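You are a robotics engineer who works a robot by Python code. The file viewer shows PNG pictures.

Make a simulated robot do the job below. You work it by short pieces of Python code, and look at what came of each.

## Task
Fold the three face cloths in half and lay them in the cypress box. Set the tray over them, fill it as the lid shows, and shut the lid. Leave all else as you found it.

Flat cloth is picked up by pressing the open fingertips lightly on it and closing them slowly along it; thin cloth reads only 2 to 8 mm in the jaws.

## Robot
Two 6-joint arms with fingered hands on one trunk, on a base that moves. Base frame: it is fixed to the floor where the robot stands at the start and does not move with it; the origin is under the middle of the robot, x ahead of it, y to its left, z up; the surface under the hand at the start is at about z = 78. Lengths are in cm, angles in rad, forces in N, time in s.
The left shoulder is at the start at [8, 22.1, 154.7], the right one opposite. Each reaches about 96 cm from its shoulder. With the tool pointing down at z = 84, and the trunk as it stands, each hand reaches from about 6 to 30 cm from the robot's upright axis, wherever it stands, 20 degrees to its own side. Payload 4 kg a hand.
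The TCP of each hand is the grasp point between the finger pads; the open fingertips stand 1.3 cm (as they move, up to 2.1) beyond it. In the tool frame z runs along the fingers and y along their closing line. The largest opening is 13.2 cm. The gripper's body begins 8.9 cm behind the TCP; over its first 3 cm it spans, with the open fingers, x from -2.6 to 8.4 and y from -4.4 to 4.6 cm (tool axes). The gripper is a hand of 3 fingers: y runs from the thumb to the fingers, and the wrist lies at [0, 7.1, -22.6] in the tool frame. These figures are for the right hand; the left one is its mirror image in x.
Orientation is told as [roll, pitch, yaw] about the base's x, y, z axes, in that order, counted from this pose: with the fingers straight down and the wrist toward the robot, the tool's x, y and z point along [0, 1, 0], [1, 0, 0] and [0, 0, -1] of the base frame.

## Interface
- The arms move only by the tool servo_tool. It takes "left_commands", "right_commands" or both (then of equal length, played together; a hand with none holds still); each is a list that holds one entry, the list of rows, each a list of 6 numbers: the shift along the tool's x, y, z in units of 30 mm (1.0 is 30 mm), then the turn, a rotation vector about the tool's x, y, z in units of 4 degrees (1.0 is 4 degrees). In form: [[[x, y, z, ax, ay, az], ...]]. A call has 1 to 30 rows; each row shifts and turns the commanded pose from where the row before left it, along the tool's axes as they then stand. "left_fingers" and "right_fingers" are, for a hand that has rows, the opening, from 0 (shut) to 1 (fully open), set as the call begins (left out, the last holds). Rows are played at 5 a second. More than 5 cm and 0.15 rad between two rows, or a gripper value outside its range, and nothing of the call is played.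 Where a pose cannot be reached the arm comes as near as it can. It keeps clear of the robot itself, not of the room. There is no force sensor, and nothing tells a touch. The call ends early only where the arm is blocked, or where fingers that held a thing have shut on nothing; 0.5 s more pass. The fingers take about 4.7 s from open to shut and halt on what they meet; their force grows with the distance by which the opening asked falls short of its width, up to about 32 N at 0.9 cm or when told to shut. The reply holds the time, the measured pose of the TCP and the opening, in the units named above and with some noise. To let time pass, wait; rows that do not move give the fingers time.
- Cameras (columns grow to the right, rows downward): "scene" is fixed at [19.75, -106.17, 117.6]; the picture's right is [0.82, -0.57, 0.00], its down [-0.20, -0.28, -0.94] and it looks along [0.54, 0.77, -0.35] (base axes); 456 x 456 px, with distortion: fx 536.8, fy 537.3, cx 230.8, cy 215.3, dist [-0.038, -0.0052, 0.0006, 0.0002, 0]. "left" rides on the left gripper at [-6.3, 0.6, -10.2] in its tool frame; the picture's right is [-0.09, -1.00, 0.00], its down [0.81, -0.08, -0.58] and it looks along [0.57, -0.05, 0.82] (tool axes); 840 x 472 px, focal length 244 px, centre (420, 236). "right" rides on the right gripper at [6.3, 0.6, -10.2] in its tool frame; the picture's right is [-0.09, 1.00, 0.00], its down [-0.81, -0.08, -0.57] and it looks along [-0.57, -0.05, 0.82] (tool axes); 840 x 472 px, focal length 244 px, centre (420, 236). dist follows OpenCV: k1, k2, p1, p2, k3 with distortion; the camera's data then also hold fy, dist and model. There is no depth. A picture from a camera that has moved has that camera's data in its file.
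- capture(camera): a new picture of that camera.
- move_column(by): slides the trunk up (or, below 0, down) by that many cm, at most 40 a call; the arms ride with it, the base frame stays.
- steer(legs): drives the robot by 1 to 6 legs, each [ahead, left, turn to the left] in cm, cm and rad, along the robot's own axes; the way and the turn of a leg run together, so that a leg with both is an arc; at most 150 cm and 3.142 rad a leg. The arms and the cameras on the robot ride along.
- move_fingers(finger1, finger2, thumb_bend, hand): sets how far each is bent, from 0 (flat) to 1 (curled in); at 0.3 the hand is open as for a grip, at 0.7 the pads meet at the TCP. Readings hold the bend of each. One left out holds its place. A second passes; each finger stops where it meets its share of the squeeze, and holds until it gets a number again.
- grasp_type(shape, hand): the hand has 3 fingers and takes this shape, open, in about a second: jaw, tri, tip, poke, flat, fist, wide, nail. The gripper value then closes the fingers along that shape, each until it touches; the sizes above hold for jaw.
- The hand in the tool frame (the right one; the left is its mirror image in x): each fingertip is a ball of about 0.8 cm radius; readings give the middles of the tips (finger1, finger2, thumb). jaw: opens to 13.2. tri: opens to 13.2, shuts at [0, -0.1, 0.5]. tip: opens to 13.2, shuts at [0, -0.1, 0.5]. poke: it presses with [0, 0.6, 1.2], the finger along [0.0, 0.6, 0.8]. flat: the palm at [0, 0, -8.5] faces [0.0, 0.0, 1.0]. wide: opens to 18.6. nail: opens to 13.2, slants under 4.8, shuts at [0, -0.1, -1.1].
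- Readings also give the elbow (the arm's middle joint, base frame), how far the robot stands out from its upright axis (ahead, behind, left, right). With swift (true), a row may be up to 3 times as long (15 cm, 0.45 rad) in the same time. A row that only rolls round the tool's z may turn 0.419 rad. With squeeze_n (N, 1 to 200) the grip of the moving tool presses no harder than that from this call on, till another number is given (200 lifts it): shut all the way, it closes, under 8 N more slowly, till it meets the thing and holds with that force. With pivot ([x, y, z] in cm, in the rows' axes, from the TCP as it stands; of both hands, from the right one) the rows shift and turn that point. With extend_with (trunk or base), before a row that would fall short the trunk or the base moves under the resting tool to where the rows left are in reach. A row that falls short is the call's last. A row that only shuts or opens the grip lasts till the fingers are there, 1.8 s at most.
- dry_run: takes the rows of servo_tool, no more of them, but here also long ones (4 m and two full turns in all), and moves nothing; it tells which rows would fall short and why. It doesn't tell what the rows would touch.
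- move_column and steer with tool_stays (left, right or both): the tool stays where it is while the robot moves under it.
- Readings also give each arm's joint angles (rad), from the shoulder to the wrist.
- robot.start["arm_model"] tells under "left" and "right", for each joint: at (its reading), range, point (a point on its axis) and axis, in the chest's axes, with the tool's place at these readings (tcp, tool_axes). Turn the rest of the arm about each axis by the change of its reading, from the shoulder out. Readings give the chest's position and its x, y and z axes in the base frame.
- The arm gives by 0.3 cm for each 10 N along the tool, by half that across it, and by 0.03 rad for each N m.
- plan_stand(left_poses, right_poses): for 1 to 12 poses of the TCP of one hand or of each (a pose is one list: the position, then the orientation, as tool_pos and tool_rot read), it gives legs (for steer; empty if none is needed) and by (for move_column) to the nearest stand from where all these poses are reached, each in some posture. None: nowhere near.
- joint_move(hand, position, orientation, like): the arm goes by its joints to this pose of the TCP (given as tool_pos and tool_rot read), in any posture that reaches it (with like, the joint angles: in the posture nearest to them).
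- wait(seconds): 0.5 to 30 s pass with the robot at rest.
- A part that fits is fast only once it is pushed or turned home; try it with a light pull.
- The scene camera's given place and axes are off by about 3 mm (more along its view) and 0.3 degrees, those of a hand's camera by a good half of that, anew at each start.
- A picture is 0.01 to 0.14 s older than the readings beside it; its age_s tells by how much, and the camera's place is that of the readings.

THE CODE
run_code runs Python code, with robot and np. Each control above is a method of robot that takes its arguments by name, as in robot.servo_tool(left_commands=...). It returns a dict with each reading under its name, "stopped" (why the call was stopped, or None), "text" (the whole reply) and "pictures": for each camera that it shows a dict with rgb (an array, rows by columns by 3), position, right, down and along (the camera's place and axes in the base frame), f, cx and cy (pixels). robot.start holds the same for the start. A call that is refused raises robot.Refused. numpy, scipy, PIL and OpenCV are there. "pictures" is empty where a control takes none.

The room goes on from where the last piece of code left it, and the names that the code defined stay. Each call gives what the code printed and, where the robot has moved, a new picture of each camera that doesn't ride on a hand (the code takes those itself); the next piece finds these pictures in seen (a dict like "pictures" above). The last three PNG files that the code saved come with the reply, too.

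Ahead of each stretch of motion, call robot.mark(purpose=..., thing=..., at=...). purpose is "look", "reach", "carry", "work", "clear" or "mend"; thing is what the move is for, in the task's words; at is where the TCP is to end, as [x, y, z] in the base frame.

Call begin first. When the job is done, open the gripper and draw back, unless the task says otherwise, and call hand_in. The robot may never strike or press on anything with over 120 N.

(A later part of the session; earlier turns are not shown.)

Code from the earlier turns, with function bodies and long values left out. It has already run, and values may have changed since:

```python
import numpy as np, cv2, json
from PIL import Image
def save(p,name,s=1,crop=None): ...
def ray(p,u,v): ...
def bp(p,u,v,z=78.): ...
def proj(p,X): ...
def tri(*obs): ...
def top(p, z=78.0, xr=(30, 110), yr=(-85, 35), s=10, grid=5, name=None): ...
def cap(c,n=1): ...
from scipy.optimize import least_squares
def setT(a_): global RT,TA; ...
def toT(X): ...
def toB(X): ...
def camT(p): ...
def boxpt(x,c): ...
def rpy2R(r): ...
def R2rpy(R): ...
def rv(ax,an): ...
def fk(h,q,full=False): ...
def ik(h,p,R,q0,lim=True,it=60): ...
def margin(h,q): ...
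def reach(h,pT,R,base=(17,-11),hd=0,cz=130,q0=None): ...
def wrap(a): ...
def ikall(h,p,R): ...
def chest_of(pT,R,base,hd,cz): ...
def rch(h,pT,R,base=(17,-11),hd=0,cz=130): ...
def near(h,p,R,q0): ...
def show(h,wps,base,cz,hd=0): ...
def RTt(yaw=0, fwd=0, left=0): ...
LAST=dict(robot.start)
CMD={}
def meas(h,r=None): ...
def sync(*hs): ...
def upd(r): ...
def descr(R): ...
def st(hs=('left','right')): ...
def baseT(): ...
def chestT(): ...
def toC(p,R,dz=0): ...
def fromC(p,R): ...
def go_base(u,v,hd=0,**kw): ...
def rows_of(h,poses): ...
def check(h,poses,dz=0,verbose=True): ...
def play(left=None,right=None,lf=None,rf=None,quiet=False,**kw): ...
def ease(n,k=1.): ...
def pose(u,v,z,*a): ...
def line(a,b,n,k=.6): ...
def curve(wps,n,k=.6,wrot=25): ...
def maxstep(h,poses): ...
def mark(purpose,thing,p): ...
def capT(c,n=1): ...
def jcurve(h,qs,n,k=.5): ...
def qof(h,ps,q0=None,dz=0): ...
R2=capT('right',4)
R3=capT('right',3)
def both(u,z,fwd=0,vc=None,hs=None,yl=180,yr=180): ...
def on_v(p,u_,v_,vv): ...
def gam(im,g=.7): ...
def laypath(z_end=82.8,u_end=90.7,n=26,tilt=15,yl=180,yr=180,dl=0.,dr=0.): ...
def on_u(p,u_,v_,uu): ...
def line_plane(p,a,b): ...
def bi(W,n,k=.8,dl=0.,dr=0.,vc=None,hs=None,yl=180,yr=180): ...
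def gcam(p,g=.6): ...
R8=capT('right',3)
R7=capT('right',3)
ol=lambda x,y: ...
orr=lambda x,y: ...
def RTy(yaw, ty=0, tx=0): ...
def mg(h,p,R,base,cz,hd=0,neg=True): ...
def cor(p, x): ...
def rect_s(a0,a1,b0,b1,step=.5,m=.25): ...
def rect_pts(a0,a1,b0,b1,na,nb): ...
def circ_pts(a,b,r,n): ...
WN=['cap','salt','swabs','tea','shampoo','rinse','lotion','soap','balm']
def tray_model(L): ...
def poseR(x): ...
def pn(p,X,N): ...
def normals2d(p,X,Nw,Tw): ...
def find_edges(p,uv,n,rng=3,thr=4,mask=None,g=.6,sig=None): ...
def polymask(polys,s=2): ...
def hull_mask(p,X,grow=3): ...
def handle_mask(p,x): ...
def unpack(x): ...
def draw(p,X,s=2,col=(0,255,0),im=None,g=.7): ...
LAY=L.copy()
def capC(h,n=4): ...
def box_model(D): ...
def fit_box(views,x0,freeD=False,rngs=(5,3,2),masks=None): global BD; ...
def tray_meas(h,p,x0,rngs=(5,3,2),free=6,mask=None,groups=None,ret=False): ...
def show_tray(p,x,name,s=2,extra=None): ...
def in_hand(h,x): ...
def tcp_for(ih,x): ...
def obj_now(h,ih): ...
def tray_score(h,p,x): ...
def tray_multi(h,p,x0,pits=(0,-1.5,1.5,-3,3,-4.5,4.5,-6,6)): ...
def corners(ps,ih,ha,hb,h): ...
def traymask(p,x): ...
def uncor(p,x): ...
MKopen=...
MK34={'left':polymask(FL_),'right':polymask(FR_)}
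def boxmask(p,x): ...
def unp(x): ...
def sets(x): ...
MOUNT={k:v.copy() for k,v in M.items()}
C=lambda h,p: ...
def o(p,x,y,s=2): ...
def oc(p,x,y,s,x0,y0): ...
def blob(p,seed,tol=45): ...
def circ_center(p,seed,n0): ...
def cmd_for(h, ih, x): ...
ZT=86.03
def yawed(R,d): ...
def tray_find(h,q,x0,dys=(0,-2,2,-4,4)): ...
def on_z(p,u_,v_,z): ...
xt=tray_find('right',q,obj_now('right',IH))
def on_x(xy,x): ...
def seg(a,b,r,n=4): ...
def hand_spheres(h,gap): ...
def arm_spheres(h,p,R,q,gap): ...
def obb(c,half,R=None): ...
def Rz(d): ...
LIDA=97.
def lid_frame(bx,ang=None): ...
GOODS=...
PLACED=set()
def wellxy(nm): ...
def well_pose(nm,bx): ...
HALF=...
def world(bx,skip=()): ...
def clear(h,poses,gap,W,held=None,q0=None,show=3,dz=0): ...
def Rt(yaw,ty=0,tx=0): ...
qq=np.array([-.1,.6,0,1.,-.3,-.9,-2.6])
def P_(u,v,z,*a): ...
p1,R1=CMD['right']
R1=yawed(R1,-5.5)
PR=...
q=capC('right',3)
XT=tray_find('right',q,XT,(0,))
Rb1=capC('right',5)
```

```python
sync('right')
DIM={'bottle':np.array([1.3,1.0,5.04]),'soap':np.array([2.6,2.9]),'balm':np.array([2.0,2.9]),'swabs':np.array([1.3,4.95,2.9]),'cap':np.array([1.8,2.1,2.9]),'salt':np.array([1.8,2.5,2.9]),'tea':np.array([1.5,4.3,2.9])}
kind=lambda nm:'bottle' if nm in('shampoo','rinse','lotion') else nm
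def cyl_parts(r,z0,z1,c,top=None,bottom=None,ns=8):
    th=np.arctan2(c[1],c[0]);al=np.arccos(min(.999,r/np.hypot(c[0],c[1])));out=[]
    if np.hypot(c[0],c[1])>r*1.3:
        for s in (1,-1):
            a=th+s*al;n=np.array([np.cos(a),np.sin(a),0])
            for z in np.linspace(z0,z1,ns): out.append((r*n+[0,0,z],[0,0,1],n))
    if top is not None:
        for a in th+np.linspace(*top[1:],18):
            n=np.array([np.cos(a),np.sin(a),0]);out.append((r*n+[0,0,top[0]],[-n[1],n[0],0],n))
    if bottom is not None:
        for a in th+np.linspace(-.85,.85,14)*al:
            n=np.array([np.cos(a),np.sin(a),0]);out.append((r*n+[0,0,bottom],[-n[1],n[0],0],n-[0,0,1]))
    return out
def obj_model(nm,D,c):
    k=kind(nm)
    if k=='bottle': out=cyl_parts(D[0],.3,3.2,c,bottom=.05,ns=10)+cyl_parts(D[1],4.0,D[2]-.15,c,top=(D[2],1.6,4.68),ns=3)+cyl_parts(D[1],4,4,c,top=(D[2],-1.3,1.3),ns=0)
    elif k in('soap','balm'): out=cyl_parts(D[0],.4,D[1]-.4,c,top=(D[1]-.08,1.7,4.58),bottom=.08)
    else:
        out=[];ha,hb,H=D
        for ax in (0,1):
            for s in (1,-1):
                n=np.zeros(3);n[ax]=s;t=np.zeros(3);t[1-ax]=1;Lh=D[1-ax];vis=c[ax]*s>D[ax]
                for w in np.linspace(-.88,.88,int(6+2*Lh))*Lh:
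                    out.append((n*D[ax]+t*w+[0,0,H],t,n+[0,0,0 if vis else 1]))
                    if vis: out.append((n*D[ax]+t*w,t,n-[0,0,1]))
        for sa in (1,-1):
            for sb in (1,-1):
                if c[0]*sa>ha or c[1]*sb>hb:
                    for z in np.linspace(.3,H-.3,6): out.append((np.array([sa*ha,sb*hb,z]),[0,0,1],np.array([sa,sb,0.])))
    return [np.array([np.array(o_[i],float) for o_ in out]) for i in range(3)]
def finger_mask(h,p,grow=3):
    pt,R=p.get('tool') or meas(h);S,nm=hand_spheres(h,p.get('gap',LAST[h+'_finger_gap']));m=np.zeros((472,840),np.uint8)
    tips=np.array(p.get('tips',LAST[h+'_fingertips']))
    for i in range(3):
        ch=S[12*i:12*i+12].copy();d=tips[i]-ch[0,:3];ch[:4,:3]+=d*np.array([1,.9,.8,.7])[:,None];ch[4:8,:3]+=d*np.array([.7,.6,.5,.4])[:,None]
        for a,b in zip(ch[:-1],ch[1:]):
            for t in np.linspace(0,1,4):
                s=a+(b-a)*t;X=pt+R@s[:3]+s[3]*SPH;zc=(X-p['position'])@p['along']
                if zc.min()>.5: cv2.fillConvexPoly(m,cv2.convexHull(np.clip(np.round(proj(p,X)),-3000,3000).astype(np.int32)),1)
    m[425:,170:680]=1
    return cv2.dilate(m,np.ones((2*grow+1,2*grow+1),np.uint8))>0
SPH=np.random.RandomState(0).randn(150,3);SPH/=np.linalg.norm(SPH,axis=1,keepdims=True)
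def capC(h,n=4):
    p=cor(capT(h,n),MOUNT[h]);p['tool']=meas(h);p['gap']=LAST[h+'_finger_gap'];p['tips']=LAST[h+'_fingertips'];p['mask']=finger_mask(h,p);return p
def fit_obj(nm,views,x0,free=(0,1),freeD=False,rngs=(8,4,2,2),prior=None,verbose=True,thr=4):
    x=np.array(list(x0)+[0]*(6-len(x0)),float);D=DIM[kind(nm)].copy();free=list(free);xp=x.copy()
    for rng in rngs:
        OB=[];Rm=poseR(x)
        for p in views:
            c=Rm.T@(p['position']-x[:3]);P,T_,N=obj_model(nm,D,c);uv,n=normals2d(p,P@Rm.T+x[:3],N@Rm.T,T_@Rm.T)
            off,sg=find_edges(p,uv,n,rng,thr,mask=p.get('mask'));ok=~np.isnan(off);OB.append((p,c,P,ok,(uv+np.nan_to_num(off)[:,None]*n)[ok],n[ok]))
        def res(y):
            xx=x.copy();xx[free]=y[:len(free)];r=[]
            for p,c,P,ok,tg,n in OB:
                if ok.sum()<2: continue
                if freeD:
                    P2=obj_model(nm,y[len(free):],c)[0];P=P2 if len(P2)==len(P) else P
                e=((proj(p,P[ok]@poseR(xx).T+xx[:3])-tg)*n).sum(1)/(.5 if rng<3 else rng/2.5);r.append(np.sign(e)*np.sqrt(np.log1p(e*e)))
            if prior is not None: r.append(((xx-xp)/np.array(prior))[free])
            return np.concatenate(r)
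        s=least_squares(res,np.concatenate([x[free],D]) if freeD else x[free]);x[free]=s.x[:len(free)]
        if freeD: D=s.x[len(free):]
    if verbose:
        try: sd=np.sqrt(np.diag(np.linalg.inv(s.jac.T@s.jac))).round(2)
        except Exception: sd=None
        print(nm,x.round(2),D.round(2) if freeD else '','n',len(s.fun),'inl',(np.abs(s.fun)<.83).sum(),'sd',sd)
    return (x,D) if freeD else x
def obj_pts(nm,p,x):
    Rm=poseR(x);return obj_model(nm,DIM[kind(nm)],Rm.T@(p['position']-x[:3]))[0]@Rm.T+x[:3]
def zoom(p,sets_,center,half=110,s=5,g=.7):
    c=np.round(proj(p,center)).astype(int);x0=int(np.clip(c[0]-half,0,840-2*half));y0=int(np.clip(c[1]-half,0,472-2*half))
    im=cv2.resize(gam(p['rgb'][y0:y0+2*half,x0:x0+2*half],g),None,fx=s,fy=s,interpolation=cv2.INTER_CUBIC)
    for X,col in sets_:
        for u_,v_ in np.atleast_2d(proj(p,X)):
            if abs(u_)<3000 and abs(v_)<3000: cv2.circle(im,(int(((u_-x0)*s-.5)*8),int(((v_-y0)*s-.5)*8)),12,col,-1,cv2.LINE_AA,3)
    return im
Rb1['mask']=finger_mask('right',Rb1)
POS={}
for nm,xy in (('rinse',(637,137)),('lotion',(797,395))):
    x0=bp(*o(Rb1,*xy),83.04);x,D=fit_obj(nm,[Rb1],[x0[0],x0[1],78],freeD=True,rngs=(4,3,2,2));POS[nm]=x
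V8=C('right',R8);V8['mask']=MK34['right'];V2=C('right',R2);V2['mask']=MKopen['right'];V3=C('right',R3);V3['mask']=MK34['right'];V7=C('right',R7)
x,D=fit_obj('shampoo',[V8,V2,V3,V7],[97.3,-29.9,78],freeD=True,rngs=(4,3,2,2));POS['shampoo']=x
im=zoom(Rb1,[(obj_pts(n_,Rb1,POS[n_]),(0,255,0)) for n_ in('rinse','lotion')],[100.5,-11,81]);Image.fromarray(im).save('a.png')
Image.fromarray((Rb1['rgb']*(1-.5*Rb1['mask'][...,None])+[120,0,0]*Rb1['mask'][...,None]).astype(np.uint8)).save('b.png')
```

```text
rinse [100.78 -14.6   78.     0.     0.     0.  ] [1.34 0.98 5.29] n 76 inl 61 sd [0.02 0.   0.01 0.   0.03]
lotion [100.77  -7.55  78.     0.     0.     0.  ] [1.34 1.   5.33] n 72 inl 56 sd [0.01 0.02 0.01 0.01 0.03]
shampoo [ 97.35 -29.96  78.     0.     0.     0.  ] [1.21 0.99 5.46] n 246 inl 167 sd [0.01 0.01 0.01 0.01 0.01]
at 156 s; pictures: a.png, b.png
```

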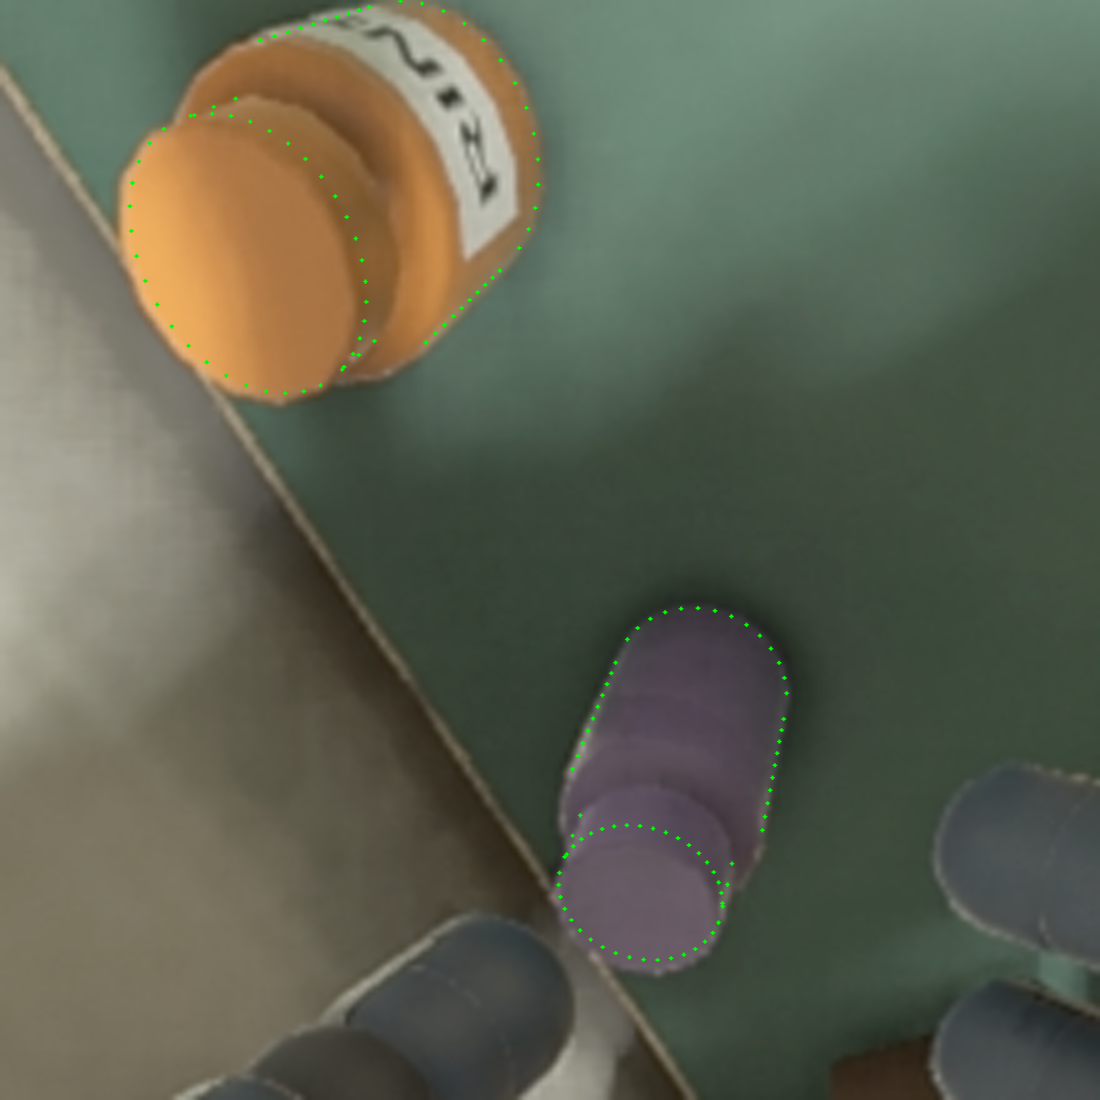

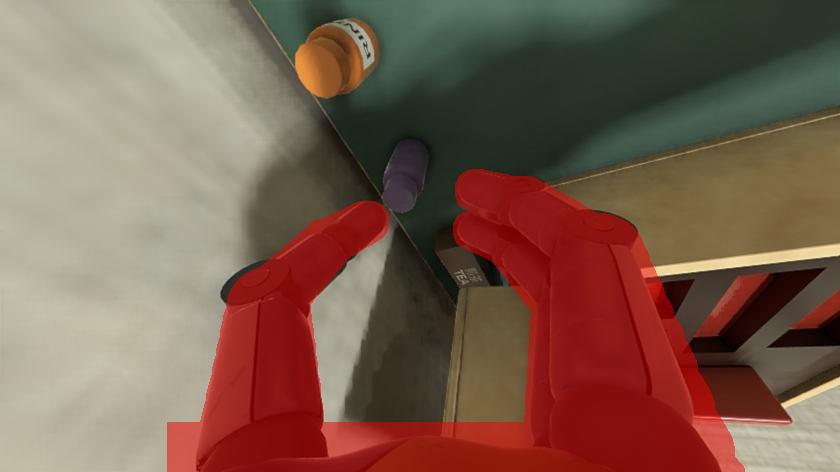

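```python
DIM['bottle']=np.array([1.32,1.0,5.35])
for nm in ('rinse','lotion'): POS[nm]=fit_obj(nm,[Rb1],POS[nm],rngs=(3,2,2))
POS['shampoo']=fit_obj('shampoo',[V8,V2,V3,V7],POS['shampoo'],rngs=(3,2,2))
for nm in POS: GOODS[nm]=obb(POS[nm][:3]+[0,0,2.68],(1.15,1.15,2.68))
def grasp_pose(x,R,hz,yoff=0.1,xoff=0):
    # fingertip plane centre (tool [xoff,yoff,.42]) on the thing's axis at height hz above its foot
    return np.array([x[0],x[1],x[2]+hz])-R@[xoff,yoff,.42],R
Rg=Rt(160,8,10);g=grasp_pose(POS['lotion'],Rg,3.0)
PR=curve([CMD['right'],(g[0]+[-.2,0,3.3],Rg),(g[0]+[0,0,2],Rg),g],9,.9)
clear('right',PR,3.6,world(XT),show=5)
mark('reach','lotion bottle',g[0])
play(right=PR)
play(right=[g]*5,rf=0,squeeze_n=8)
print(LAST['right_fingertips'])
q=capC('right');x=fit_obj('lotion',[q],POS['lotion'],free=(0,1,4,5),prior=[1,1,1,1,3,3],rngs=(4,3,2))
Image.fromarray(zoom(q,[(obj_pts('lotion',q,x),(0,255,0))],x[:3]+[0,0,2.5],100)).save('a.png')
```

```text
rinse [100.74 -14.59  78.     0.     0.     0.  ]  n 76 inl 40 sd [0.01 0.  ]
lotion [100.75  -7.57  78.     0.     0.     0.  ]  n 72 inl 51 sd [0.01 0.01]
shampoo [ 97.46 -29.97  78.     0.     0.     0.  ]  n 246 inl 128 sd [0.01 0.01]
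right margin 0.44 [(0.32, 'lotion', 'f2tip', 5), (1.09, 'wall', 'th', 5), (1.6, 'table', 'f1tip', 8), (2.04, 'lidr', 'wrist', 8), (2.1, 'lidpanel', 'sidebox', 8)]
t 158.7 stopped None
right [100.85  -7.65  81.41] yaw 160.5 fwd 10.7 left 7.2 err [ 0.09  0.   -0.01] [0.3 0.2 0.5] gap 3.62 q [-0.072, 0.778, 0.0, 0.579, -0.339, -0.545, -2.459]
t 160.9 stopped None
right [100.79  -7.65  81.4 ] yaw 160.5 fwd 10.7 left 7.2 err [ 0.03  0.   -0.02] [0.3 0.2 0.5] gap 1.97 q [-0.072, 0.775, 0.0, 0.585, -0.337, -0.546, -2.459]
[[1.19, 1.68, 0.56], [-1.22, 1.62, 0.49], [-0.03, -1.84, 0.26]]
lotion [100.93  -7.55  78.     0.    -0.43  -2.97]  n 54 inl 37 sd [0.01 0.01 0.18 0.21]
at 161 s; pictures: scene, a.png
```

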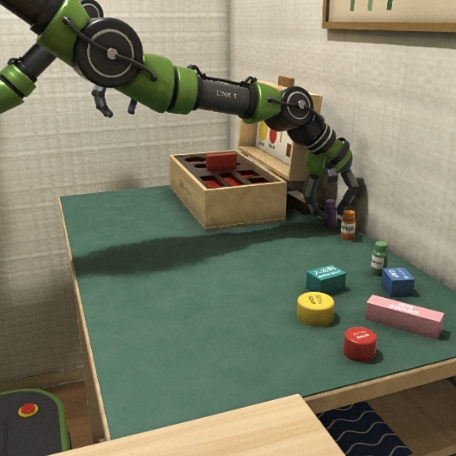

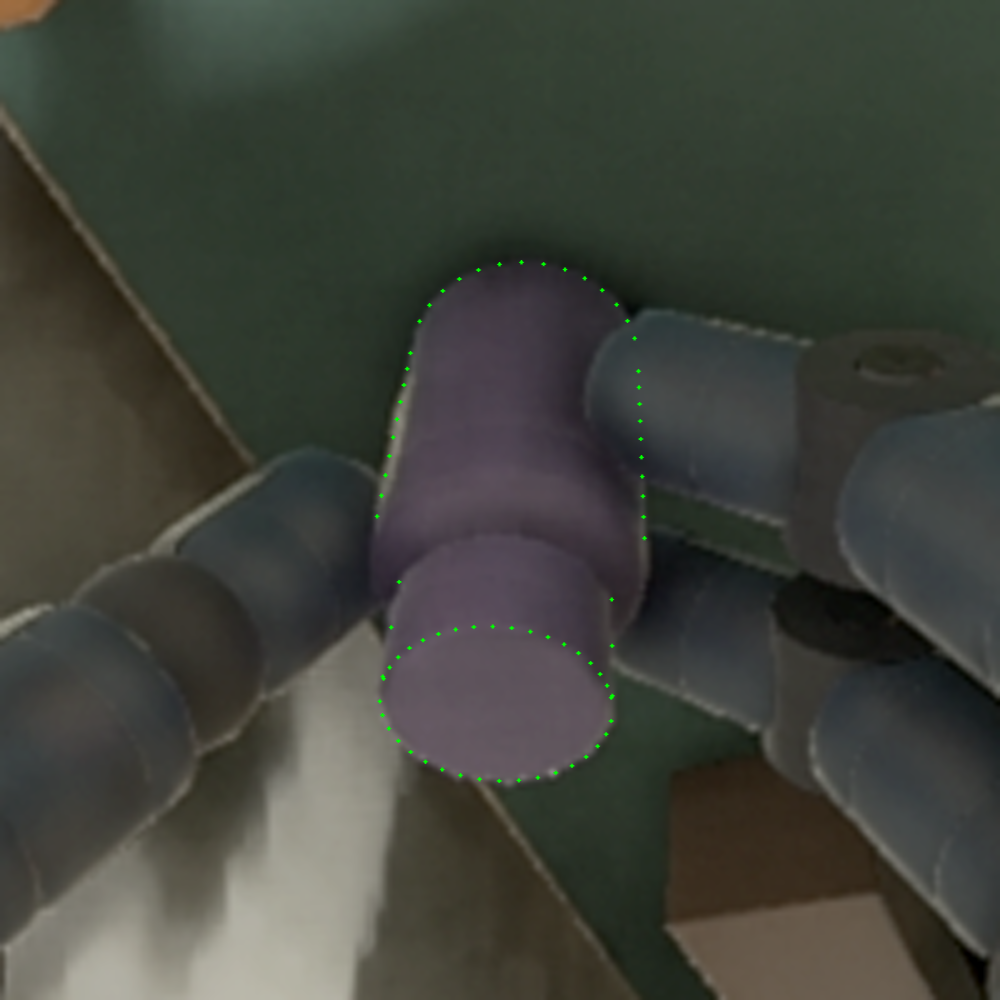

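```python
def held_pts(nm,ih):
    k=kind(nm);D=DIM[k]
    if k in('bottle','soap','balm'): P=np.array([[D[0]*np.cos(a),D[0]*np.sin(a),z] for a in np.linspace(0,6.28,9)[:-1] for z in (0,2.8)])
    else: P=np.array([[a*D[0],b*D[1],z] for a in (-1,1) for b in (-1,-.5,0,.5,1) for z in (0,D[2])])
    return P@ih[1].T+ih[0]
def xw(nm,z,yaw,d=(0,0)):
    w=well_pose(nm,XT);return np.array([w[0]+d[0],w[1]+d[1],z,yaw,0,0])
IH=in_hand('right',x);nm='lotion'
yw=19
W=[[100.3,-7.9,81,0],[93,-8,88,4],[86,0,91.5,10],[85.5,12,91.5,16],xw(nm,89.5,yw,(-.6,0)),xw(nm,86.6,yw)]
PR=curve([CMD['right']]+[tcp_for(IH,w) for w in W],30,.8)
clear('right',PR,2.6,world(XT,[nm]),held_pts(nm,IH),show=6);print(maxstep('right',PR),descr(PR[-1][1]))
```

```text
right margin 0.23 [(0.41, 'table', 'HELD', 0), (0.57, 'tray', 'HELD', 29), (1.08, 'handle', 'f1', 29), (1.31, 'wall', 'th', 1), (2.02, 'lidr', 'wrist', 0), (2.07, 'lidfront', 'wrist', 2)]
(np.float64(2.52), np.float64(0.02)) yaw 179.6 fwd 4.9 left 9.6
at 161 s; pictures: none, as the robot has not moved
```

```python
def obj_mask(p,nm,x,grow=3):
    k=kind(nm);D=DIM[k]
    if k in('bottle','soap','balm'): P=np.array([[D[0]*np.cos(a),D[0]*np.sin(a),z] for a in np.linspace(0,6.28,25) for z in (0,D[-1])])
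    else: P=np.array([[a*D[0],b*D[1],z] for a in (-1,1) for b in (-1,1) for z in (0,D[2])])
    return hull_mask(p,P@poseR(x).T+x[:3],grow)
ZF=84.83
def placed_x(nm,bx=None):
    bx=XT if bx is None else bx;w=well_pose(nm,bx);return np.array([w[0],w[1],ZF,bx[3]+90,0,0])
def tray_fit(h,p,x0,extra=None,rngs=(4,2,2),free=(0,1,2,3),verbose=True):
    x=np.array(x0,float).copy();x[4:]=0;P,N,G=tray_model(LAY);k=(G>=0)&~np.isin(G,[WN.index(n_) for n_ in PLACED]);P,N,G=P[k],N[k],G[k];free=list(free)
    m=p['mask']|handle_mask(p,x)
    for n_ in PLACED: m=m|obj_mask(p,n_,placed_x(n_,x))
    if extra is not None: m=m|extra
    for rng in rngs:
        Rm=poseR(x);uv,n=normals2d(p,P@Rm.T+x[:3],N@Rm.T,np.cross(N,[0,0,1])@Rm.T)
        off,sg=find_edges(p,uv,n,rng,mask=m);ok=~np.isnan(off);tg=(uv+np.nan_to_num(off)[:,None]*n)[ok];n=n[ok]
        def res(y):
            xx=x.copy();xx[free]=y;e=((proj(p,P[ok]@poseR(xx).T+xx[:3])-tg)*n).sum(1)/(.5 if rng<3 else 1.5)
            return np.append(np.sign(e)*np.sqrt(np.log1p(e*e)),[(xx[2]-ZT)/.05,(xx[3]-x0[3])/.5,(xx[0]-x0[0])/.5,(xx[1]-x0[1])/.5])
        s=least_squares(res,x[free]);x[free]=s.x
    if verbose: print('tray',x[:4].round(2),'n',ok.sum(),'inl',(np.abs(s.fun[:-4])<.83).sum())
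    return x
def tray_pts(x):
    P,N,G=tray_model(LAY);return P[G>=0]@poseR(x).T+x[:3]
def look_place(h,nm,ih,multi=True,name='a.png'):
    q=capC(h);x0=obj_now(h,ih);rnd=kind(nm) in('bottle','soap','balm');fr=(0,1,2,4,5) if rnd else (0,1,2,3,4,5)
    best=None
    for d in ([(0,0),(3,0),(-3,0),(0,3),(0,-3)] if multi else [(0,0)]):
        xs=x0.copy();hz=3 if kind(nm)=='bottle' else 2.1;piv=xs[:3]+poseR(xs)@[0,0,hz];xs[4:]+=d;xs[:3]=piv-poseR(xs)@[0,0,hz]
        xs=fit_obj(nm,[q],xs,free=fr,prior=[.5,.5,.06,3,4,4],rngs=(5,3,2,2),verbose=False)
        Rm=poseR(xs);P,T_,N=obj_model(nm,DIM[kind(nm)],Rm.T@(q['position']-xs[:3]));uv,n=normals2d(q,P@Rm.T+xs[:3],N@Rm.T,T_@Rm.T)
        off,sg=find_edges(q,uv,n,2,mask=q['mask']);sc=np.sum(np.minimum(sg,20)*(np.abs(np.nan_to_num(off,nan=9))<.8))
        if best is None or sc>best[0]: best=(sc,xs)
    x=fit_obj(nm,[q],best[1],free=fr,prior=[.5,.5,.06,3,4,4],rngs=(2,))
    xt=tray_fit(h,q,XT,obj_mask(q,nm,x));w=well_pose(nm,xt)
    print('predicted',x0.round(2),'| off well',(x[:2]-w[:2]).round(2),'height',round(x[2]-xt[2],2),'dyaw',round((x[3]-xt[3])%180-90,2))
    Image.fromarray(zoom(q,[(obj_pts(nm,q,x),(0,255,0)),(tray_pts(xt),(0,255,255))],x[:3]+[0,0,1],130,4)).save(name)
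    return q,x,xt
mark('carry','lotion bottle',tcp_for(IH,xw(nm,ZF,yw))[0])
play(right=PR)
q,x,xt=look_place('right',nm,IH)
```

```text
t 167.4 stopped None
right [89.   17.44 90.09] yaw 179.7 fwd 4.6 left 9.6 err [-0.15 -0.04  0.09] [0.  0.2 0.1] gap 1.97 q [-0.469, 0.578, 0.0, 1.208, -0.246, -1.025, -2.567]
lotion [88.89 17.47 86.76 19.12 -0.18  0.95]  n 59 inl 48 sd [0.01 0.02 0.02 0.2  0.19]
tray [ 84.64  13.84  86.04 -90.8 ] n 41 inl 36
predicted [88.91 17.55 86.69 19.12  0.09  0.19] | off well [-0.31 -0.12] height 0.72 dyaw 19.92
at 167 s; pictures: scene, a.png
```

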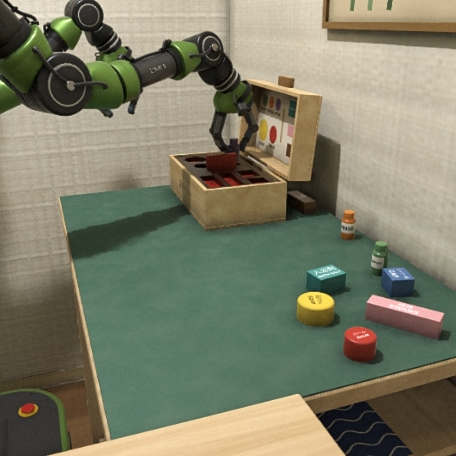

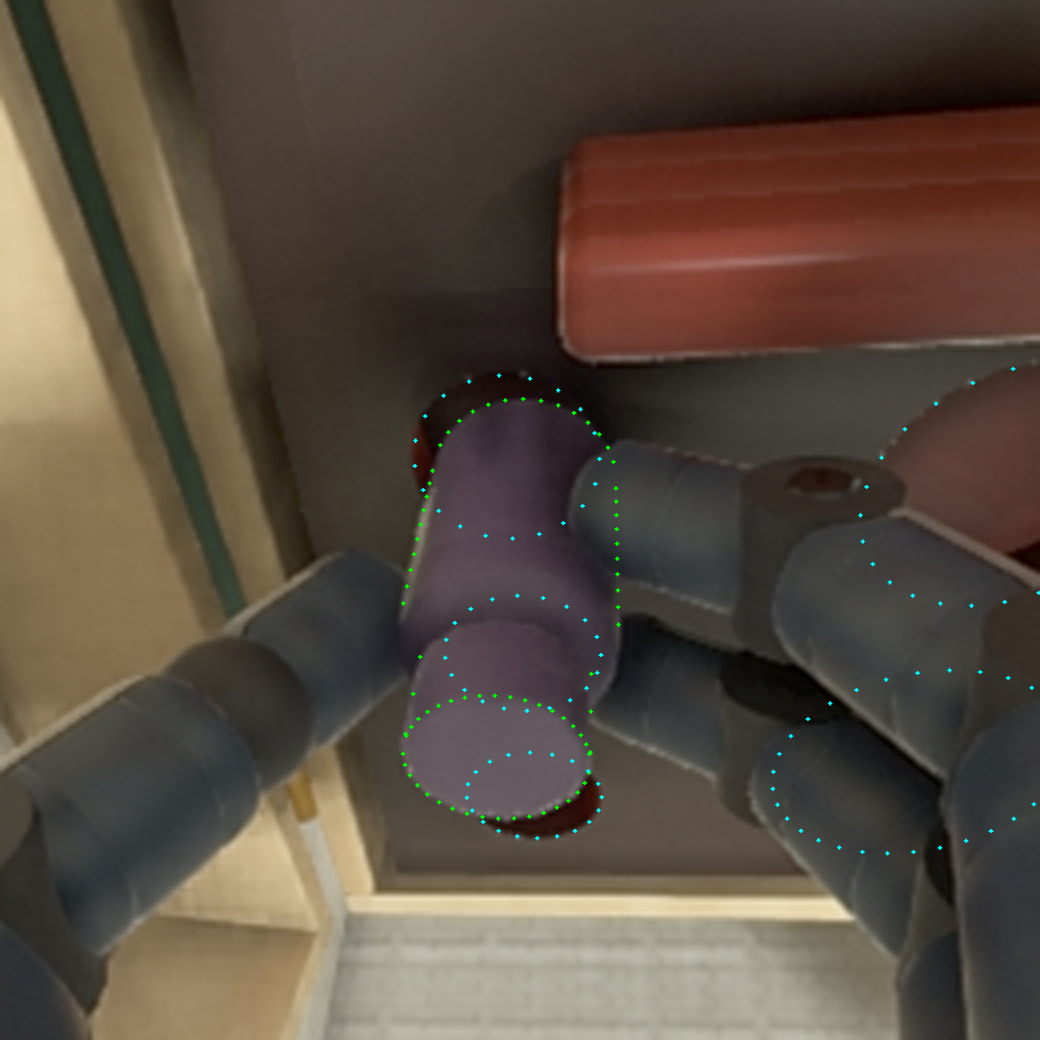

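```python
print(DIM); print(POS); print(GOODS); print(XT, LIDA)
st()
```

```text
{'bottle': array([1.32, 1.  , 5.35]), 'soap': array([2.6, 2.9]), 'balm': array([2. , 2.9]), 'swabs': array([1.3 , 4.95, 2.9 ]), 'cap': array([1.8, 2.1, 2.9]), 'salt': array([1.8, 2.5, 2.9]), 'tea': array([1.5, 4.3, 2.9])}
{'rinse': array([100.74296422, -14.59275595,  78.        ,   0.        ,   0.        ,   0.        ]), 'lotion': array([100.74971363,  -7.56676392,  78.        ,   0.        ,   0.        ,   0.        ]), 'shampoo': array([ 97.46321587, -29.96518244,  78.        ,   0.        ,   0.        ,   0.        ])}
{'soap': (array([ 80.4 , -38.9 ,  79.45]), array([2.3 , 2.3 , 1.45]), array([[1., 0., 0.],
       [0., 1., 0.],
       [0., 0., 1.]])), 'balm': (array([ 81.3 , -48.7 ,  79.45]), array([1.8 , 1.8 , 1.45]), array([[1., 0., 0.],
       [0., 1., 0.],
       [0., 0., 1.]])), 'swabs': (array([ 90.8 , -45.  ,  79.45]), array([1.3 , 4.95, 1.45]), array([[ 0.78477637, -0.61977903,  0.        ],
       [ 0.61977903,  0.78477637,  0.        ],
       [ 0.        ,  0.        ,  1.        ]])), 'cap': (array([ 96.5 , -36.2 ,  79.45]), array([1.8 , 2.1 , 1.45]), array([[ 0.97029573,  0.2419219 ,  0.        ],
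       [-0.2419219 ,  0.97029573,  0.        ],
       [ 0.        ,  0.        ,  1.        ]])), 'salt': (array([ 86.2 , -31.7 ,  79.45]), array([1.8 , 2.5 , 1.45]), array([[-0.15643447, -0.98768834,  0.        ],
       [ 0.98768834, -0.15643447,  0.        ],
       [ 0.        ,  0.        ,  1.        ]])), 'shampoo': (array([ 97.46321587, -29.96518244,  80.68      ]), array([1.15, 1.15, 2.68]), array([[1., 0., 0.],
       [0., 1., 0.],
       [0., 0., 1.]])), 'rinse': (array([100.74296422, -14.59275595,  80.68      ]), array([1.15, 1.15, 2.68]), array([[1., 0., 0.],
       [0., 1., 0.],
       [0., 0., 1.]])), 'lotion': (array([100.74971363,  -7.56676392,  80.68      ]), array([1.15, 1.15, 2.68]), array([[1., 0., 0.],
       [0., 1., 0.],
       [0., 0., 1.]])), 'tea': (array([99.1 ,  4.2 , 79.45]), array([1.5 , 4.35, 1.45]), array([[1., 0., 0.],
       [0., 1., 0.],
       [0., 0., 1.]]))}
[ 84.52220612  13.84096627  86.03846809 -90.85164059   0.06494711   0.05076679] 97.0
t 167.4 stopped None
left [66.05 37.76 97.  ] yaw -162.8 fwd 0.2 left -0.3 err [ 0.05 -0.24 -0.  ] [-0.3 -0.2  0.2] gap 4.61 q [0.133, -0.03, 0.0, 2.318, -0.101, -1.592, -3.014]
right [89.   17.44 90.09] yaw 179.7 fwd 4.6 left 9.6 err [-0.15 -0.04  0.09] [0.  0.2 0.1] gap 1.97 q [-0.469, 0.578, 0.0, 1.208, -0.246, -1.025, -2.567]
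at 167 s; pictures: none, as the robot has not moved
```

```python
q,x,xt=look_place('right','lotion',IH)
```

```text
lotion [88.88 17.47 86.77 19.12 -0.03  0.98]  n 59 inl 45 sd [0.01 0.02 0.02 0.22 0.19]
tray [ 84.65  13.84  86.04 -90.79] n 41 inl 36
predicted [88.91 17.55 86.69 19.12  0.09  0.19] | off well [-0.31 -0.12] height 0.73 dyaw 19.91
at 167 s; pictures: a.png
```

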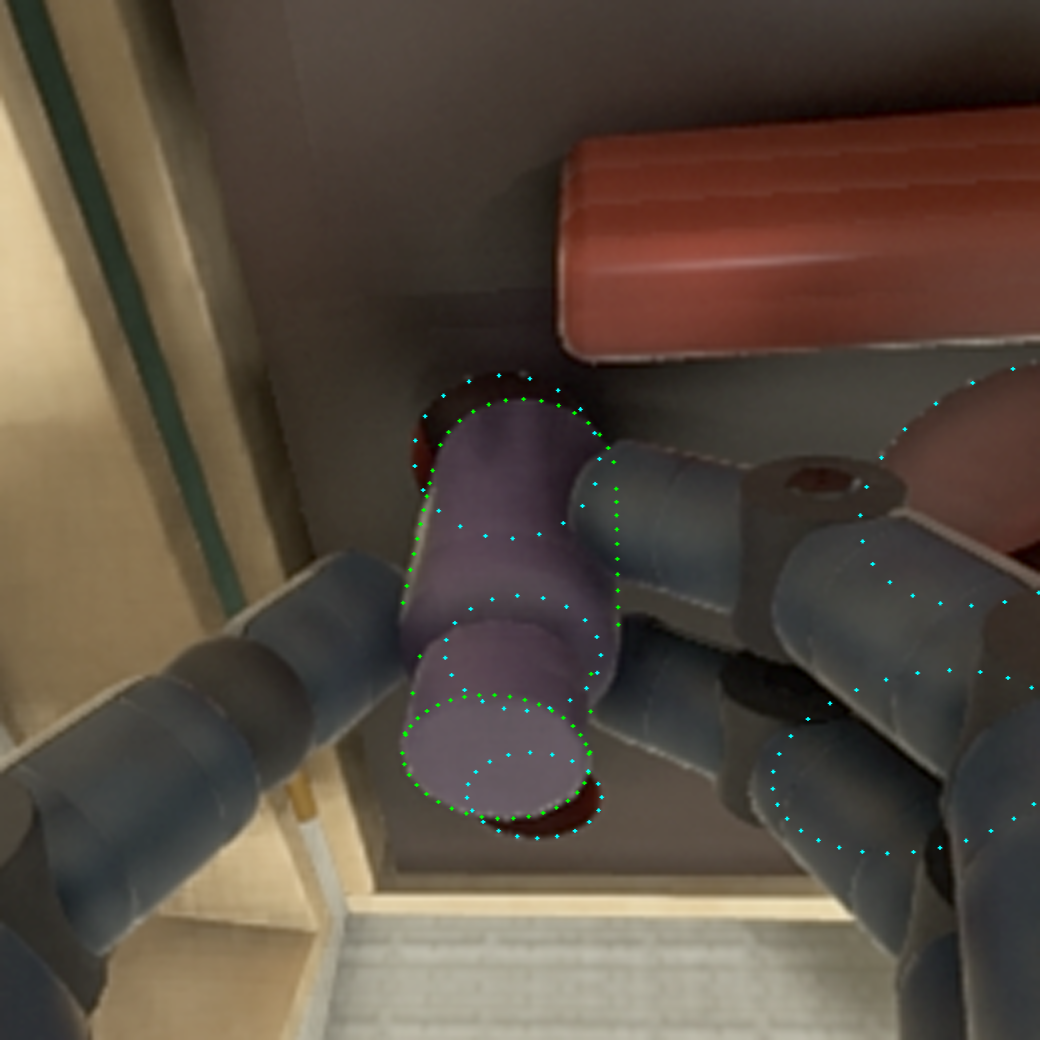

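```python
IH=in_hand('right',x);XT=xt.copy()
tg=cmd_for('right',IH,xw('lotion',86.3,19))
print(tg[0]-CMD['right'][0],descr(tg[1]))
ps=line(CMD['right'],tg,3)
clear('right',ps,2.0,world(XT,('lotion',)))
mark('carry','lotion',tcp_for(IH,xw('lotion',ZF,19))[0])
play(right=ps)
q,x,xt=look_place('right','lotion',IH)
```

```text
[ 0.25866487  0.10368815 -0.46908025] yaw 179.4 fwd 5.8 left 10.0
right margin 0.44 [(1.02, 'handle', 'f1', 2), (1.86, 'tray', 'f1tip', 2), (2.03, 'lidback', 'thtip', 2)]
t 168.5 stopped None
right [89.24 17.59 89.58] yaw 179.7 fwd 5.6 left 10.0 err [-0.17  0.    0.05] [0.  0.2 0.3] gap 1.97 q [-0.469, 0.572, 0.0, 1.197, -0.253, -0.993, -2.557]
lotion [89.17 17.65 86.27 19.15  0.29 -0.1 ]  n 59 inl 50 sd [0.01 0.02 0.02 0.2  0.18]
tray [ 84.65  13.86  86.03 -90.8 ] n 40 inl 33
predicted [89.18 17.64 86.26 19.15 -0.01  0.01] | off well [-0.03  0.04] height 0.24 dyaw 19.96
at 169 s; pictures: scene, a.png
```

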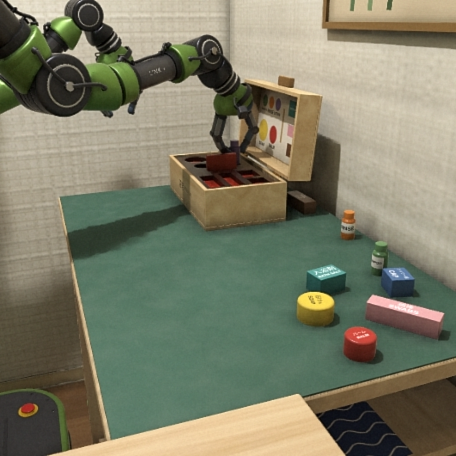

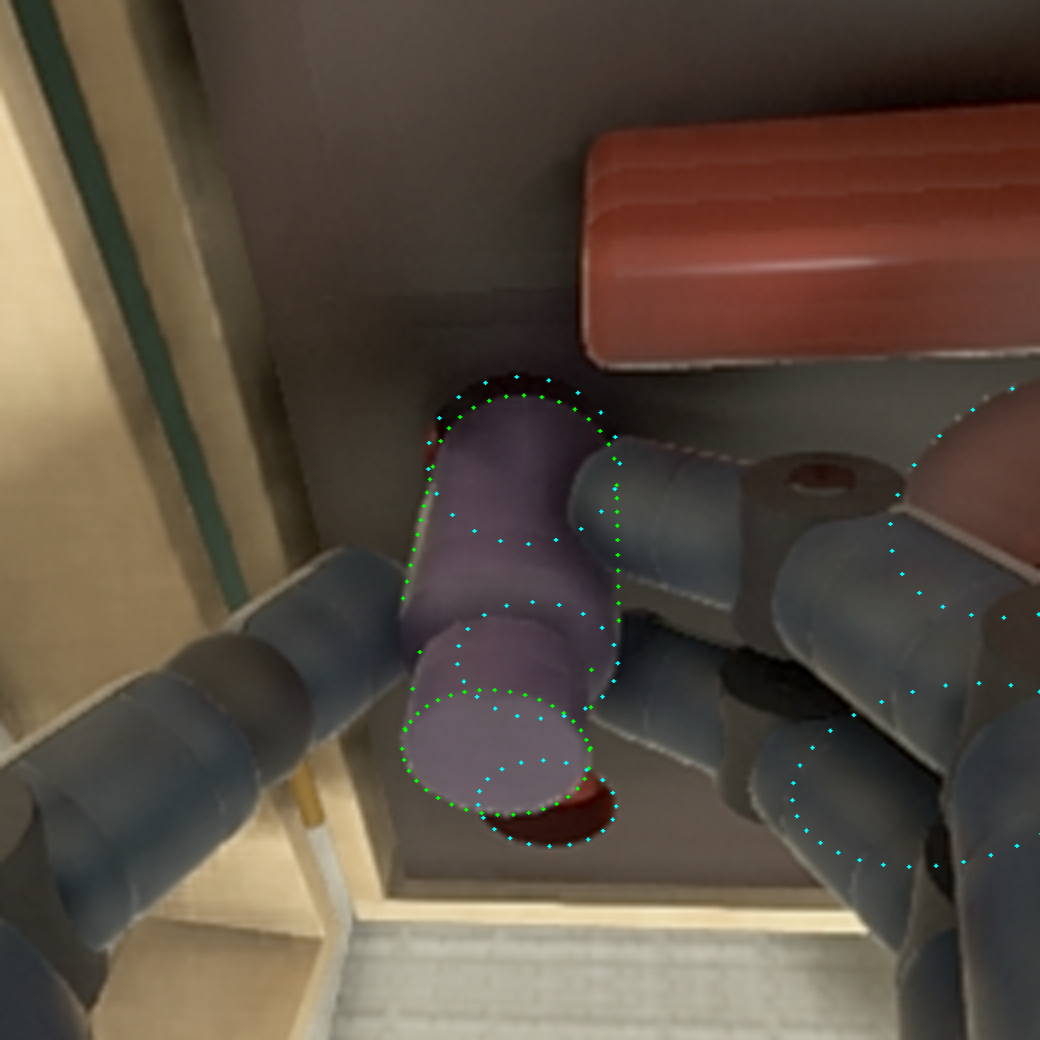

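```python
IH=in_hand('right',x);XT=xt.copy()
p,R=CMD['right']
for dz in (1.0,1.2,1.4):
    clear('right',[(p-[0,0,dz],R)],2.0,world(XT,('lotion',)))
    clear('right',[(p-[0,0,dz],R)],3.3,world(XT,('lotion',)))
ps=line(CMD['right'],(p+np.array([0.02,-0.02,-1.25]),R),4)
play(right=ps)
q,x,xt=look_place('right','lotion',IH)
```

```text
right margin 0.46 [(0.83, 'handle', 'f1', 0), (0.86, 'tray', 'f1tip', 0), (1.24, 'rimb', 'thtip', 0)]
right margin 0.46 [(0.79, 'tray', 'f1tip', 0), (0.82, 'handle', 'f1', 0), (0.95, 'lidback', 'thtip', 0)]
right margin 0.46 [(0.66, 'tray', 'f1tip', 0), (0.79, 'handle', 'f1', 0), (1.09, 'rimb', 'thtip', 0)]
right margin 0.46 [(0.59, 'tray', 'f1tip', 0), (0.77, 'rimb', 'thtip', 0), (0.78, 'handle', 'f1', 0)]
right margin 0.46 [(0.46, 'tray', 'f1tip', 0), (0.78, 'handle', 'f1', 0), (0.95, 'rimb', 'thtip', 0)]
right margin 0.46 [(0.39, 'tray', 'f1tip', 0), (0.6, 'rimb', 'thtip', 0), (0.7, 'lidback', 'thtip', 0)]
t 169.9 stopped None
right [89.31 17.49 88.36] yaw 179.7 fwd 5.6 left 10.0 err [-0.12 -0.08  0.08] [0.  0.2 0.3] gap 1.97 q [-0.468, 0.571, 0.0, 1.164, -0.257, -0.958, -2.548]
lotion [89.37 17.79 84.92 19.15  0.99 -1.6 ]  n 56 inl 42 sd [0.02 0.02 0.03 0.23 0.21]
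tray [ 84.65  13.84  86.03 -90.8 ] n 41 inl 38
predicted [89.24 17.54 85.05 19.15  0.29 -0.1 ] | off well [0.17 0.2 ] height -1.11 dyaw 19.95
at 170 s; pictures: scene, a.png
```

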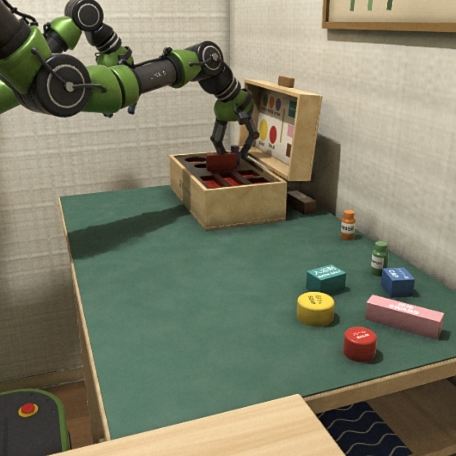

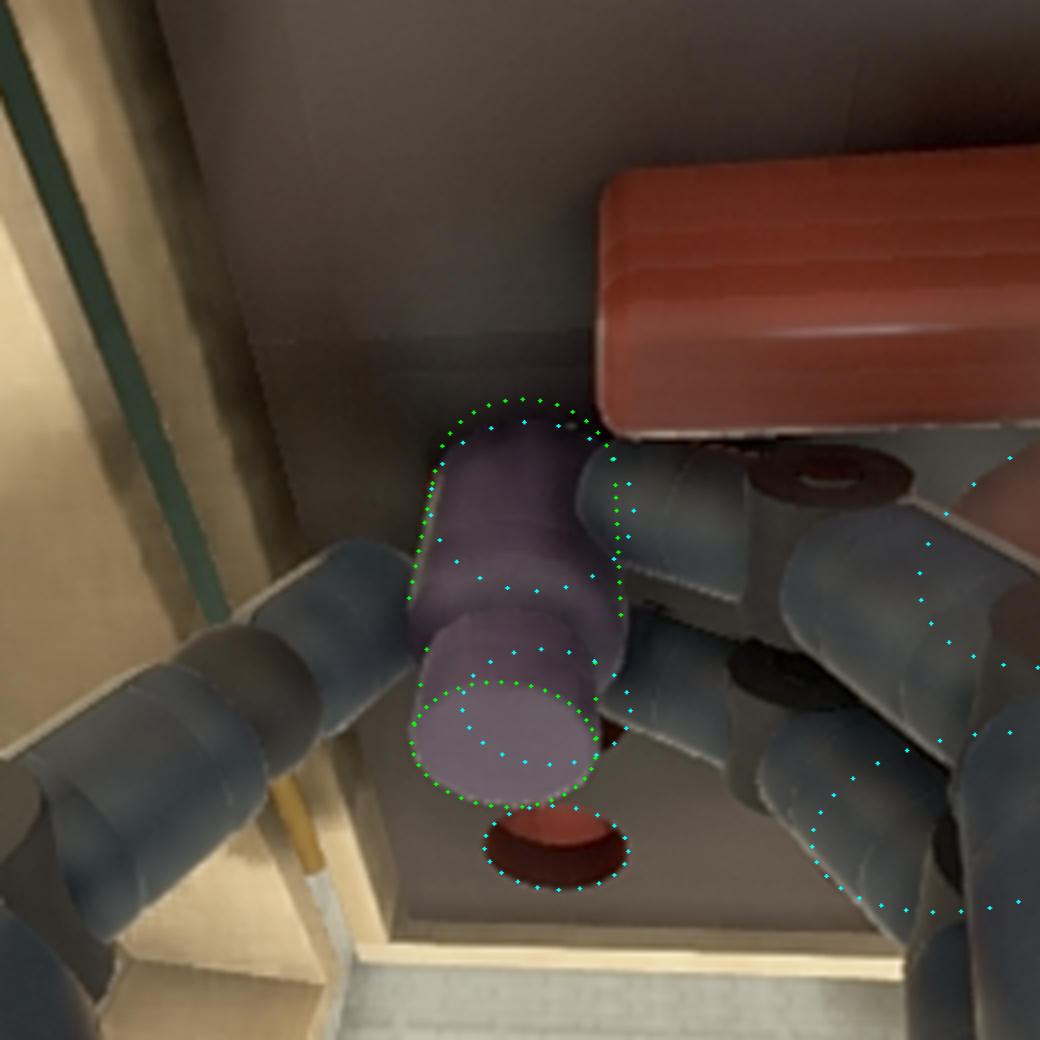

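```python
PLACED.add('lotion')
W=world(XT)
b=baseT();print(b)
for nm in('rinse','shampoo'):
    for yw in (130,140,150,160,170,180):
        R=Rt(yw,8,10);p,_=grasp_pose(POS[nm],R,3.0)
        print(nm,yw,p.round(1),descr(R),mg('right',p,R,(20.42,9.6),137.6),end=' ')
        q0=near('right',*toC(p,R),np.array(LAST['right_joint angles']))
        if q0 is not None: clear('right',[(p,R)],3.6,world(XT,(nm,)),q0=q0)
        else: print()
for nm in('rinse','shampoo'):
    for yw in (150,160,170,180):
        R=Rt(yw,6,10);p,_=grasp_pose(placed_x(nm),R,3.0)
        print('place',nm,yw,p.round(1),descr(R),mg('right',p,R,(20.42,9.6),137.6),end=' ')
        clear('right',[(p,R)],3.3,world(XT,(nm,)))
```

```text
(np.float64(20.413915865265935), np.float64(9.586450805477687), np.float64(0.34580154708551564))
rinse 130 [100.7 -14.7  81.4] yaw 130.0 fwd 12.8 left 0.4  0.22/3 
rinse 140 [100.7 -14.7  81.4] yaw 140.0 fwd 12.5 left 2.6  0.46/3 right margin 0.43 [(1.6, 'table', 'f1tip', 0), (2.16, 'wall', 'th', 0), (4.52, 'lidr', 'wrist', 0)]
rinse 150 [100.7 -14.7  81.4] yaw 150.0 fwd 11.9 left 4.8  0.53/3 right margin 0.50 [(1.58, 'wall', 'th', 0), (1.6, 'table', 'f1tip', 0), (6.02, 'lidr', 'wrist', 0)]
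rinse 160 [100.8 -14.7  81.4] yaw 160.0 fwd 10.9 left 6.8  0.36/6 right margin 0.36 [(1.1, 'wall', 'th', 0), (1.6, 'table', 'f1tip', 0), (7.51, 'lidr', 'wrist', 0)]
rinse 170 [100.8 -14.7  81.4] yaw 170.0 fwd 9.6 left 8.6 -0.06/6 right margin -0.07 [(0.74, 'wall', 'th', 0), (1.6, 'table', 'f1tip', 0), (7.39, 'shampoo', 'cam', 0)]
rinse 180 [100.8 -14.7  81.4] yaw 180.0 fwd 8.0 left 10.1 -0.51/6 right margin -0.56 [(0.52, 'wall', 'th', 0), (1.6, 'table', 'f1tip', 0), (7.12, 'shampoo', 'cam', 0)]
shampoo 130 [ 97.4 -30.   81.4] yaw 130.0 fwd 12.8 left 0.4  0.63/3 right margin 0.60 [(1.59, 'cap', 'thtip', 0), (1.6, 'table', 'f1tip', 0), (4.65, 'salt', 'f1', 0)]
shampoo 140 [ 97.4 -30.   81.4] yaw 140.0 fwd 12.5 left 2.6  0.60/6 right margin 0.61 [(1.6, 'table', 'f1tip', 0), (2.05, 'cap', 'thtip', 0), (4.09, 'salt', 'f1', 0)]
shampoo 150 [ 97.5 -30.   81.4] yaw 150.0 fwd 11.9 left 4.8  0.25/6 right margin 0.24 [(1.6, 'table', 'f1tip', 0), (2.57, 'cap', 'thtip', 0), (3.74, 'salt', 'f1', 0)]
shampoo 160 [ 97.5 -30.   81.4] yaw 160.0 fwd 10.9 left 6.8 -0.14/6 right margin -0.16 [(1.6, 'table', 'f1tip', 0), (2.71, 'cap', 'f1tip', 0), (3.55, 'salt', 'f1', 0)]
shampoo 170 [ 97.5 -30.   81.4] yaw 170.0 fwd 9.6 left 8.6 -0.53/6 right margin -0.55 [(1.6, 'table', 'f1tip', 0), (2.23, 'cap', 'f1tip', 0), (3.5, 'salt', 'f1', 0)]
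shampoo 180 [ 97.5 -30.   81.4] yaw 180.0 fwd 8.0 left 10.1 -0.94/6 
place rinse 150 [89.3 21.5 88.3] yaw 150.0 fwd 10.2 left 5.8  0.84/5 right margin 0.85 [(0.5, 'tray', 'f1tip', 0), (0.98, 'rimb', 'thtip', 0), (0.99, 'lotion', 'thtip', 0)]
place rinse 160 [89.3 21.5 88.3] yaw 160.0 fwd 9.1 left 7.4  0.93/3 right margin 0.93 [(0.5, 'tray', 'f1tip', 0), (0.87, 'rimb', 'thtip', 0), (1.07, 'lidback', 'thtip', 0)]
place rinse 170 [89.3 21.5 88.3] yaw 170.0 fwd 7.6 left 8.9  0.78/6 right margin 0.77 [(0.5, 'tray', 'f1tip', 0), (0.81, 'rimb', 'thtip', 0), (0.95, 'lidback', 'thtip', 0)]
place rinse 180 [89.3 21.5 88.3] yaw 180.0 fwd 6.0 left 10.1  0.54/6 right margin 0.54 [(0.5, 'tray', 'f1tip', 0), (0.79, 'rimb', 'thtip', 0), (0.9, 'lidback', 'thtip', 0)]
place shampoo 150 [89.3 25.5 88.3] yaw 150.0 fwd 10.2 left 5.8  0.64/3 right margin 0.65 [(0.5, 'tray', 'f1tip', 0), (0.55, 'riml', 'f2tip', 0), (0.98, 'rimb', 'thtip', 0)]
place shampoo 160 [89.3 25.5 88.3] yaw 160.0 fwd 9.1 left 7.4  0.75/3 right margin 0.75 [(0.5, 'tray', 'f1tip', 0), (0.74, 'riml', 'f2tip', 0), (0.86, 'rimb', 'thtip', 0)]
place shampoo 170 [89.4 25.5 88.3] yaw 170.0 fwd 7.6 left 8.9  0.82/3 right margin 0.82 [(0.5, 'tray', 'f1tip', 0), (0.8, 'rimb', 'thtip', 0), (0.94, 'lidback', 'thtip', 0)]
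place shampoo 180 [89.4 25.5 88.3] yaw 180.0 fwd 6.0 left 10.1  0.64/6 right margin 0.63 [(0.5, 'tray', 'f1tip', 0), (0.79, 'rimb', 'thtip', 0), (0.9, 'lidback', 'thtip', 0)]
at 170 s; pictures: none, as the robot has not moved
```

```python
nm='rinse'
p,R=CMD['right'];Rg=Rt(150,8,10);pg,_=grasp_pose(POS[nm],Rg,3.0)
wps=[(p,R),(p+[-.1,0,2.5],R),(p+[-.6,-2,5.6],Rt(176,7,10)),(np.array([89,3,95.]),Rt(165,8,10)),(np.array([92.5,-10,92.5]),Rt(155,8,10)),(pg+[-.6,0,5.],Rg)]
ps=curve(wps,20)
print(maxstep('right',ps));check('right',ps)
clear('right',ps,3.5,world(XT),show=6)
clear('right',ps[4:],3.5,world(XT),show=6)
```

```text
(np.float64(3.08), np.float64(0.042))
right n 20 min margin 0.41 max step 0.11 end q [ 0.01  0.7   0.    0.87 -0.37 -0.77 -2.42]
right margin 0.41 [(0.24, 'lotion', 'f1tip', 0), (0.52, 'lidr', 'th', 9), (0.95, 'handle', 'f1', 0), (1.41, 'lidback', 'thtip', 0), (1.63, 'tray', 'f1tip', 0), (1.75, 'rimb', 'thtip', 0)]
right margin 0.41 [(0.52, 'lidr', 'th', 5), (2.06, 'rinse', 'f2tip', 15), (2.2, 'wall', 'th', 15), (2.6, 'lidfront', 'th', 5), (2.83, 'handle', 'f1tip', 0), (3.45, 'lotion', 'f2tip', 0)]
at 170 s; pictures: none, as the robot has not moved
```

```python
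wps=[(p,R),(p+[-.1,0,2.5],R),(p+[-1.2,-2,5.6],Rt(176,7,10)),(np.array([86.5,3,95.]),Rt(165,8,10)),(np.array([91,-10,92.5]),Rt(155,8,10)),(pg+[-.6,0,5.],Rg)]
ps=curve(wps,20)
print(maxstep('right',ps));clear('right',ps[3:],3.5,world(XT),show=6)
mark('clear','lotion',p+[0,0,5])
play(right=[(p,R)]*3,rf=0.26)
mark('reach','rinse',pg)
play(right=ps)
q=capC('right');save(q,'a.png',1.5)
x=fit_obj(nm,[q],POS[nm],rngs=(6,3,2,2))
Image.fromarray(zoom(q,[(obj_pts(nm,q,x),(0,255,0))],x[:3]+[0,0,2],110,4)).save('b.png')
```

```text
(np.float64(3.21), np.float64(0.042))
right margin 0.41 [(2.06, 'rinse', 'f2tip', 16), (2.2, 'wall', 'th', 16), (2.48, 'handle', 'f1tip', 0), (2.93, 'lidr', 'th', 6), (3.22, 'lotion', 'thtip', 0), (3.82, 'lidfront', 'th', 0)]
t 171.7 stopped None
right [89.28 17.54 88.4 ] yaw 179.7 fwd 5.6 left 10.0 err [-0.16 -0.03  0.12] [0.  0.2 0.3] gap 3.43 q [-0.469, 0.569, 0.0, 1.166, -0.258, -0.96, -2.546]
t 177.0 stopped None
right [100.21 -14.7   86.36] yaw 150.4 fwd 11.8 left 4.8 err [ 0.07 -0.02 -0.06] [-0.1  0.   0.4] gap 3.46 q [0.009, 0.686, 0.0, 0.895, -0.354, -0.785, -2.433]
rinse [100.74 -14.55  78.     0.     0.     0.  ]  n 76 inl 57 sd [0.01 0.01]
at 177 s; pictures: scene, a.png, b.png
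```

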